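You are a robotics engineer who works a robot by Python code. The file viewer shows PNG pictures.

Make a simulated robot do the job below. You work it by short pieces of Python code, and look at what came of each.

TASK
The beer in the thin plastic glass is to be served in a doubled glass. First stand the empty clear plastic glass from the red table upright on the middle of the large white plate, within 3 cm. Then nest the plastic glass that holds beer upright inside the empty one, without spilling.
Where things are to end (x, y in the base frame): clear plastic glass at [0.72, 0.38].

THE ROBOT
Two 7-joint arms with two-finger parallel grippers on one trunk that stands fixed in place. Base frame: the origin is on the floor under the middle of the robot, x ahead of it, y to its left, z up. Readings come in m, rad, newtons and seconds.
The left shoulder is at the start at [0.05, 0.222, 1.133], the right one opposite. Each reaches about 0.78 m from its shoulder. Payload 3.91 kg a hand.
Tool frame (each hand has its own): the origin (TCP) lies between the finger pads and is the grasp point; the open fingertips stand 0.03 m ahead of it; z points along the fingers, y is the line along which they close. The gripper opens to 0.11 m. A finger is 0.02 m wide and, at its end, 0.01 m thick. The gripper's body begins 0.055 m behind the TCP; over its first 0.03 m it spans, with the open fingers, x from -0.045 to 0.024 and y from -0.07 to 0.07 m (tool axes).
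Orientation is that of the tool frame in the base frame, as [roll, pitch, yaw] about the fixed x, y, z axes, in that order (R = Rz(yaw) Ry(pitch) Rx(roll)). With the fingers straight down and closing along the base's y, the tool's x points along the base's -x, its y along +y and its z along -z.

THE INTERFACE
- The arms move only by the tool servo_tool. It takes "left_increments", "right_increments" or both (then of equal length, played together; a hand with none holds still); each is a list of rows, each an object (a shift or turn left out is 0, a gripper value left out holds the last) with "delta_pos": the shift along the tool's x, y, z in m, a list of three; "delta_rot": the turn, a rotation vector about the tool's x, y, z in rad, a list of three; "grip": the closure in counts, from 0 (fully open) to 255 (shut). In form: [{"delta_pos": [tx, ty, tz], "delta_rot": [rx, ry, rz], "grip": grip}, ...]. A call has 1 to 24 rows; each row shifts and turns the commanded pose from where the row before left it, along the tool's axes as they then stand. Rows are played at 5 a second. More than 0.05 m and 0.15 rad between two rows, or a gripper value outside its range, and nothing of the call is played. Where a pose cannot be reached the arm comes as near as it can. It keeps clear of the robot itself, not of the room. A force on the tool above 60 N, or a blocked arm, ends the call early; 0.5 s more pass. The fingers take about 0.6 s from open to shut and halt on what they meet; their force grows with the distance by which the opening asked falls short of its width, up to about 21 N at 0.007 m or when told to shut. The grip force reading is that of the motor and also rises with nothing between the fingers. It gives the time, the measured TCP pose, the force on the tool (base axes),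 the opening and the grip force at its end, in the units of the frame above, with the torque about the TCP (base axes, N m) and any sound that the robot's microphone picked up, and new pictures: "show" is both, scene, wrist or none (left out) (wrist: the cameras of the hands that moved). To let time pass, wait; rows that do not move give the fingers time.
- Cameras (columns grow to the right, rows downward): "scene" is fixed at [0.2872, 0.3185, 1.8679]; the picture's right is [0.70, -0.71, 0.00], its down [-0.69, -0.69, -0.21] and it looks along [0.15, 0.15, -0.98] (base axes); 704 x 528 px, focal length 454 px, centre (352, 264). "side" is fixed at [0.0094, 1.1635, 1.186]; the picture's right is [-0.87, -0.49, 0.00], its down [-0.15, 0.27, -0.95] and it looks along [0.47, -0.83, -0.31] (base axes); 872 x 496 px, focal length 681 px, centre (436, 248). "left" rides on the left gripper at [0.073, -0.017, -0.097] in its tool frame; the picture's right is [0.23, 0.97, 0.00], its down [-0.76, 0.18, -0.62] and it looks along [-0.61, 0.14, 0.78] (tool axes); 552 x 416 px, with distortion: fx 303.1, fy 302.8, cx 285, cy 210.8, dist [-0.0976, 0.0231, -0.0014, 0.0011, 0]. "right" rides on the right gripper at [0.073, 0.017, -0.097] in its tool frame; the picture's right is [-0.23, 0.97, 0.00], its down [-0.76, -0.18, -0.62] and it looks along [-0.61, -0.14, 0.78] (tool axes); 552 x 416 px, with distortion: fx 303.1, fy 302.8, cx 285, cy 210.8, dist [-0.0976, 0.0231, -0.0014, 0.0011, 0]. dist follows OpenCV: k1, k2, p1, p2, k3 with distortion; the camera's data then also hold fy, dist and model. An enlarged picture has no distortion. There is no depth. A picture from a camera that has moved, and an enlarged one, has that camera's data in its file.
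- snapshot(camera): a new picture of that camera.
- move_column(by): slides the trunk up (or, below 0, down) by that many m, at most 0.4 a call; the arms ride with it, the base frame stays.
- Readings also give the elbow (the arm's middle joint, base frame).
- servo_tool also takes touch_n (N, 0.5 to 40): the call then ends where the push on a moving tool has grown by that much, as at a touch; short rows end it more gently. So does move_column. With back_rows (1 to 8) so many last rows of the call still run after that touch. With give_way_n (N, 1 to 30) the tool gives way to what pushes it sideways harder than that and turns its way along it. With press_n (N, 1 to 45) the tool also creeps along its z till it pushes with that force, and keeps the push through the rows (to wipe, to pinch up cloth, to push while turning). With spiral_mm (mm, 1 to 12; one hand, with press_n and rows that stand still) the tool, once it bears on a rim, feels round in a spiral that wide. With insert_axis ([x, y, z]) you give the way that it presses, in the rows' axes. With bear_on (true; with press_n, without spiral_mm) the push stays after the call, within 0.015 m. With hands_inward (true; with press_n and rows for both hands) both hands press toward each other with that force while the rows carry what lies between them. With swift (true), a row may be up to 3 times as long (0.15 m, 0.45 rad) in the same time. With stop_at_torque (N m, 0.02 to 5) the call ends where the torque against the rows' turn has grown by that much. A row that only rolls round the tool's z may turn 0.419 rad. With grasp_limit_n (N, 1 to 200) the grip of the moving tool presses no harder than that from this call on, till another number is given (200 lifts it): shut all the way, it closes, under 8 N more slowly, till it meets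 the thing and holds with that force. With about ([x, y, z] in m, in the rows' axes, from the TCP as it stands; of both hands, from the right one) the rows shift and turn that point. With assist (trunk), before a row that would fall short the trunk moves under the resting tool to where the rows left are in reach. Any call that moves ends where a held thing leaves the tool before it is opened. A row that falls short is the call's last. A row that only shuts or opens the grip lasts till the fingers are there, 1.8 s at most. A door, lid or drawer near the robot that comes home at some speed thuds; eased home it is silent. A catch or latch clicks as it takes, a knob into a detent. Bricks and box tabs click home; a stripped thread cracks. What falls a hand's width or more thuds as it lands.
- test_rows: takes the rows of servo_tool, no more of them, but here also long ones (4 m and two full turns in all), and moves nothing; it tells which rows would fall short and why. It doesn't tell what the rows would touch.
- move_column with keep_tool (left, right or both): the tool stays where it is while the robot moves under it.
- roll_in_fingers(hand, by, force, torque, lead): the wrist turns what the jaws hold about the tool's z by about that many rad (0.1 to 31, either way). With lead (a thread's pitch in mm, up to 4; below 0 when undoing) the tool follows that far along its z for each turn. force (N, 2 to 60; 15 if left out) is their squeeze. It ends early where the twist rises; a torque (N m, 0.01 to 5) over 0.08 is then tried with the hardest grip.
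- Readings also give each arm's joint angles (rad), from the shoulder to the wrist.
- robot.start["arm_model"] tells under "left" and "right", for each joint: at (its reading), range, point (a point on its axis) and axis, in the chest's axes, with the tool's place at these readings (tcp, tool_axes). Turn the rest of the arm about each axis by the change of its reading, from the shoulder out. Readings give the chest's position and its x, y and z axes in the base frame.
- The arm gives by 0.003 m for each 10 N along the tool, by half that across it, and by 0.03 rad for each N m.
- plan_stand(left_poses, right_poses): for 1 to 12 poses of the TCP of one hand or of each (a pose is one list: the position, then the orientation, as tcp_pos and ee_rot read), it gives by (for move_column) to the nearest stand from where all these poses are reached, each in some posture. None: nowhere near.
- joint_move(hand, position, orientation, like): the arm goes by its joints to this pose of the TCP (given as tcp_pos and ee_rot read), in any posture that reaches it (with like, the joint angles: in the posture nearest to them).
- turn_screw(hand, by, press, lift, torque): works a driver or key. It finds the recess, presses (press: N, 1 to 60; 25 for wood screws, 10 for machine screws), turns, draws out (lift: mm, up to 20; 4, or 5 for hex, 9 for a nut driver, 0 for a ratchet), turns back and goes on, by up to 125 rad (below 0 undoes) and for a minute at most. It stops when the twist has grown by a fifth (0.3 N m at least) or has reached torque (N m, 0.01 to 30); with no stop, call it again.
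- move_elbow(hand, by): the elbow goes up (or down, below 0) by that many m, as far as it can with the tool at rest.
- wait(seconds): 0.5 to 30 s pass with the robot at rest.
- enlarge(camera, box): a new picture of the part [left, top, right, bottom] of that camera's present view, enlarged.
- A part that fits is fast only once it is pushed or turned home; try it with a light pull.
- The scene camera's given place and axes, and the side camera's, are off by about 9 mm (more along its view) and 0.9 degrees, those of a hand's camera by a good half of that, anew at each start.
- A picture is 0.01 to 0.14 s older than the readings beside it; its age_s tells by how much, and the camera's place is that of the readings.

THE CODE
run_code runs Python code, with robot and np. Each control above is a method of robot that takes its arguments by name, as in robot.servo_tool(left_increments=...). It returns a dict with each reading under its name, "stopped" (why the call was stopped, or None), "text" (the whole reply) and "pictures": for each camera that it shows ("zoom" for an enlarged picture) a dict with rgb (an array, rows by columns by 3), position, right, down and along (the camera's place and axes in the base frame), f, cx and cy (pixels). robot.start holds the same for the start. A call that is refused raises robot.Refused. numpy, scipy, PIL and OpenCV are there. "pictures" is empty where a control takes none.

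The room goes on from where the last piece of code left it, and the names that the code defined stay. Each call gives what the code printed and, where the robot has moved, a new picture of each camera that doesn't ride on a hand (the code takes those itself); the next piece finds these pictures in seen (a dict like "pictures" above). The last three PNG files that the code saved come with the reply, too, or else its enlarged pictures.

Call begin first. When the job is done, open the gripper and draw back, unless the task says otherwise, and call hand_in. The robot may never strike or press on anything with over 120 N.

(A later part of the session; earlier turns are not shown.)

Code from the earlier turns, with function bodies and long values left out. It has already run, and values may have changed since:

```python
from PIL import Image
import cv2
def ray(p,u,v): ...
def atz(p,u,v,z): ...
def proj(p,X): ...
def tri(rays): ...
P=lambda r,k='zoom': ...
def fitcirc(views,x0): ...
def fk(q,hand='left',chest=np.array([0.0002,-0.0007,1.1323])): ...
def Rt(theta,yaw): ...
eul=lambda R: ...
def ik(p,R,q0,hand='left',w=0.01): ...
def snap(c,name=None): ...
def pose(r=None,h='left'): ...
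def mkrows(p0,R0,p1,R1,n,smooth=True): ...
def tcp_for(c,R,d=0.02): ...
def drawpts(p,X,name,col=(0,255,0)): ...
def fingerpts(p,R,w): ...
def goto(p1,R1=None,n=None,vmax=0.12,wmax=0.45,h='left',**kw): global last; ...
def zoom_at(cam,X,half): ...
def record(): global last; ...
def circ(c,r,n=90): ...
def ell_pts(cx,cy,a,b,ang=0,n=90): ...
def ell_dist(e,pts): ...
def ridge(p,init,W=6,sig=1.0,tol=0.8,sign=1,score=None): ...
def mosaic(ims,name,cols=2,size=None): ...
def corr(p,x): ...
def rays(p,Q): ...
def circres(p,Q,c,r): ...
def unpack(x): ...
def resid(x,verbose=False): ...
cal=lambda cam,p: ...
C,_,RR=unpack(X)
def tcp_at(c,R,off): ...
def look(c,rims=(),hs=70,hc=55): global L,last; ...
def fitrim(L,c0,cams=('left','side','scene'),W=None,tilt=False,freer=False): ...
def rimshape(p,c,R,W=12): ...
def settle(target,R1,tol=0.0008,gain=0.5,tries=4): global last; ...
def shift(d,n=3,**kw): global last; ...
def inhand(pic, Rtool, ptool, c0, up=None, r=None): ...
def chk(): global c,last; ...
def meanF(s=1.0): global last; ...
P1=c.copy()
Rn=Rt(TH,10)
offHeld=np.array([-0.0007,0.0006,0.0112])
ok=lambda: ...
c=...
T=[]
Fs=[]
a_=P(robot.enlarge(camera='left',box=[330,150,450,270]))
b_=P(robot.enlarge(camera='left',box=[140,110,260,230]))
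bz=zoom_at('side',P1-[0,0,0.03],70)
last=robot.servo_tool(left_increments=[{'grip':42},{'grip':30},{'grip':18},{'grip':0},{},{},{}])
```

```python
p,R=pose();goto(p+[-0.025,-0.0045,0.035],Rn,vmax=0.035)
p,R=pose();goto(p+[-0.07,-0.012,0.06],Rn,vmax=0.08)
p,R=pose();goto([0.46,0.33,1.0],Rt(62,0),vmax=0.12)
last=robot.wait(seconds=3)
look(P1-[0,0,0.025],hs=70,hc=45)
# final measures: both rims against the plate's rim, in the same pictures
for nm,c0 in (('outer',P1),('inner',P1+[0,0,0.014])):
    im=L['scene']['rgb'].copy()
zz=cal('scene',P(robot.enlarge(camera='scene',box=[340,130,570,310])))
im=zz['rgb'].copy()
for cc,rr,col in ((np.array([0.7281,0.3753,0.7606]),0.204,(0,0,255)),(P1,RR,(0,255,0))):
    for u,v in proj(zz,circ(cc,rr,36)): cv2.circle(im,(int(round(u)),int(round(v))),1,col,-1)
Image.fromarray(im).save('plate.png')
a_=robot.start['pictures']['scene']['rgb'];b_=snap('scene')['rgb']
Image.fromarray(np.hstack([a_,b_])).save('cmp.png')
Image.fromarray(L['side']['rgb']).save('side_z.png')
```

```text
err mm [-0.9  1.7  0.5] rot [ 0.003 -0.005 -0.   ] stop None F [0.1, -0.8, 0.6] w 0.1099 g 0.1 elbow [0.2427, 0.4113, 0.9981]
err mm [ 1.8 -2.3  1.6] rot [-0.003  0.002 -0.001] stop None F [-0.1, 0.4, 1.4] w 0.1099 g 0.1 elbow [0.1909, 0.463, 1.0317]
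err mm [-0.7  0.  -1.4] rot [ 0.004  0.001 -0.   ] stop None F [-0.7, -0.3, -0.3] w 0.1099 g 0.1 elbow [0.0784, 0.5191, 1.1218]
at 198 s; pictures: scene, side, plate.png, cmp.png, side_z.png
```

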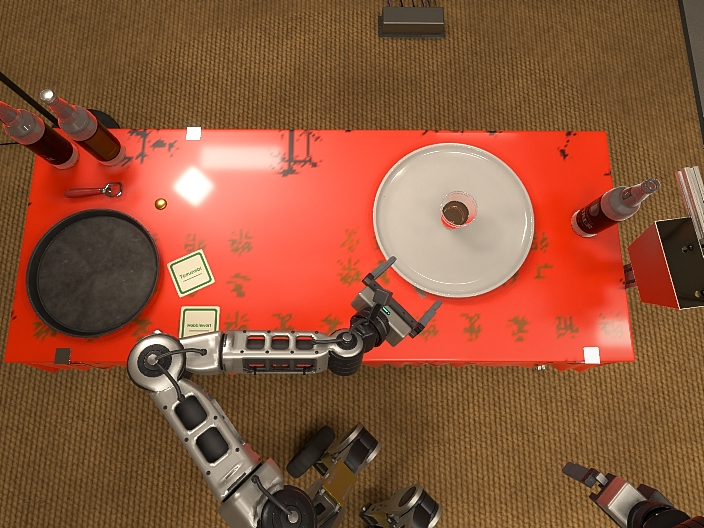

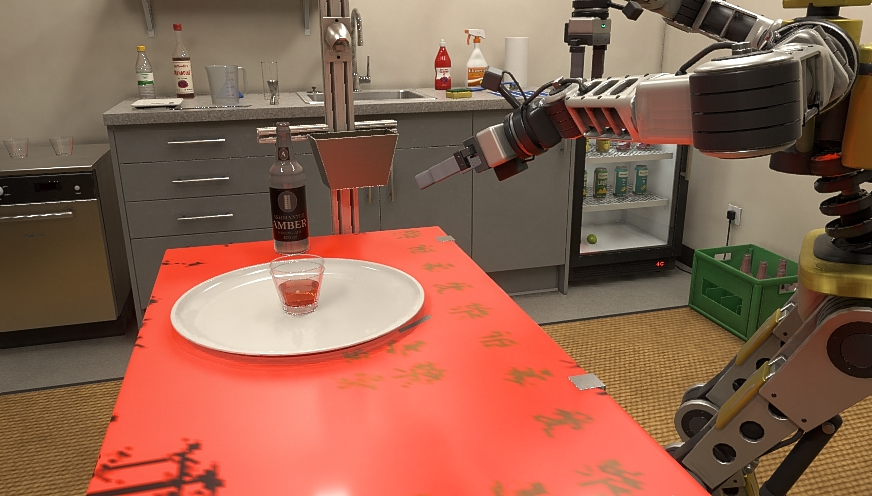

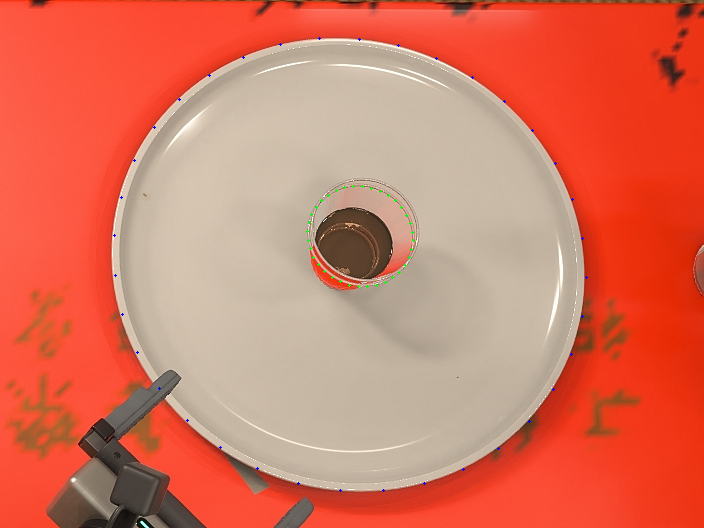

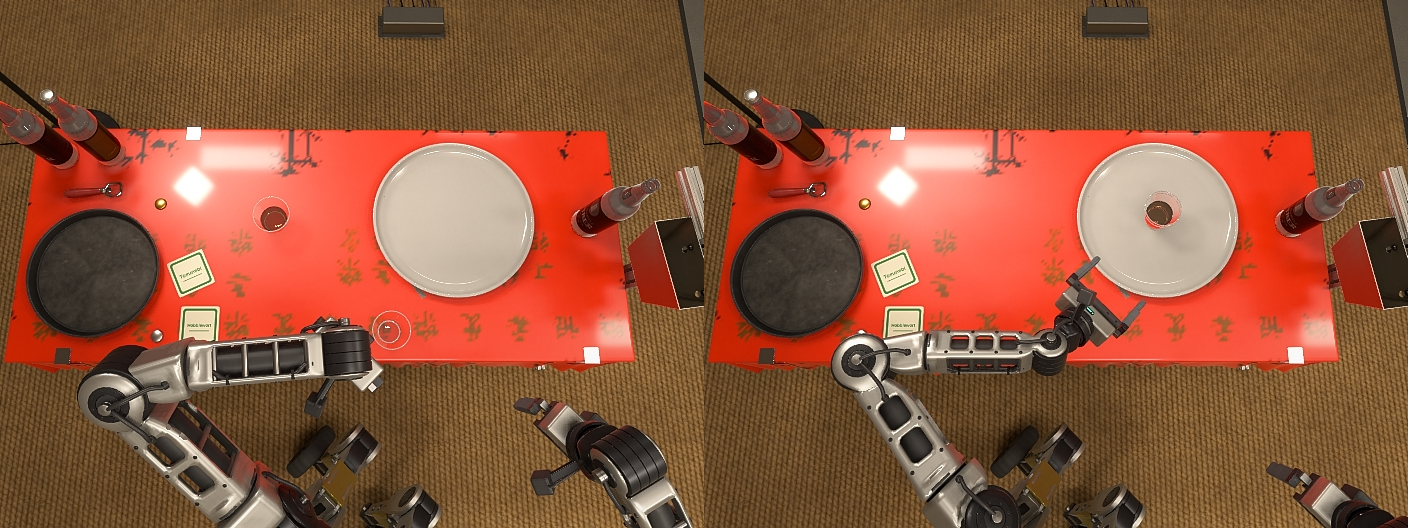

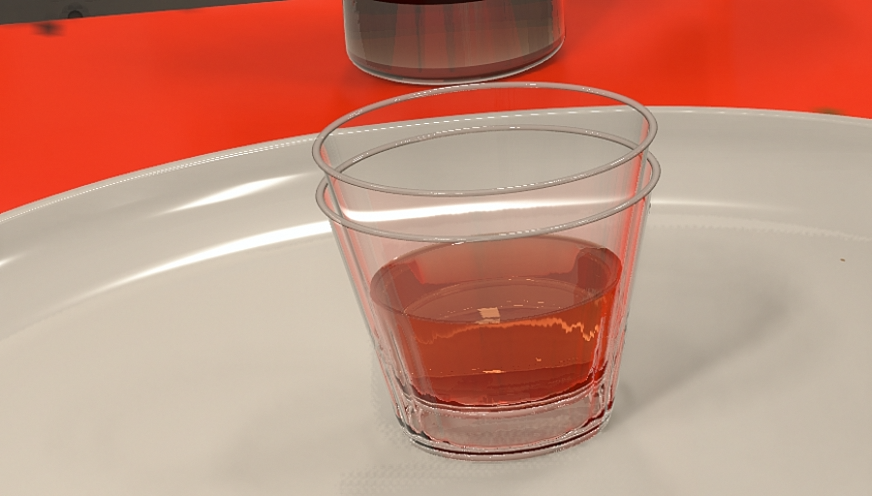

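Request:
hand_in()

```text
Handed in.
```

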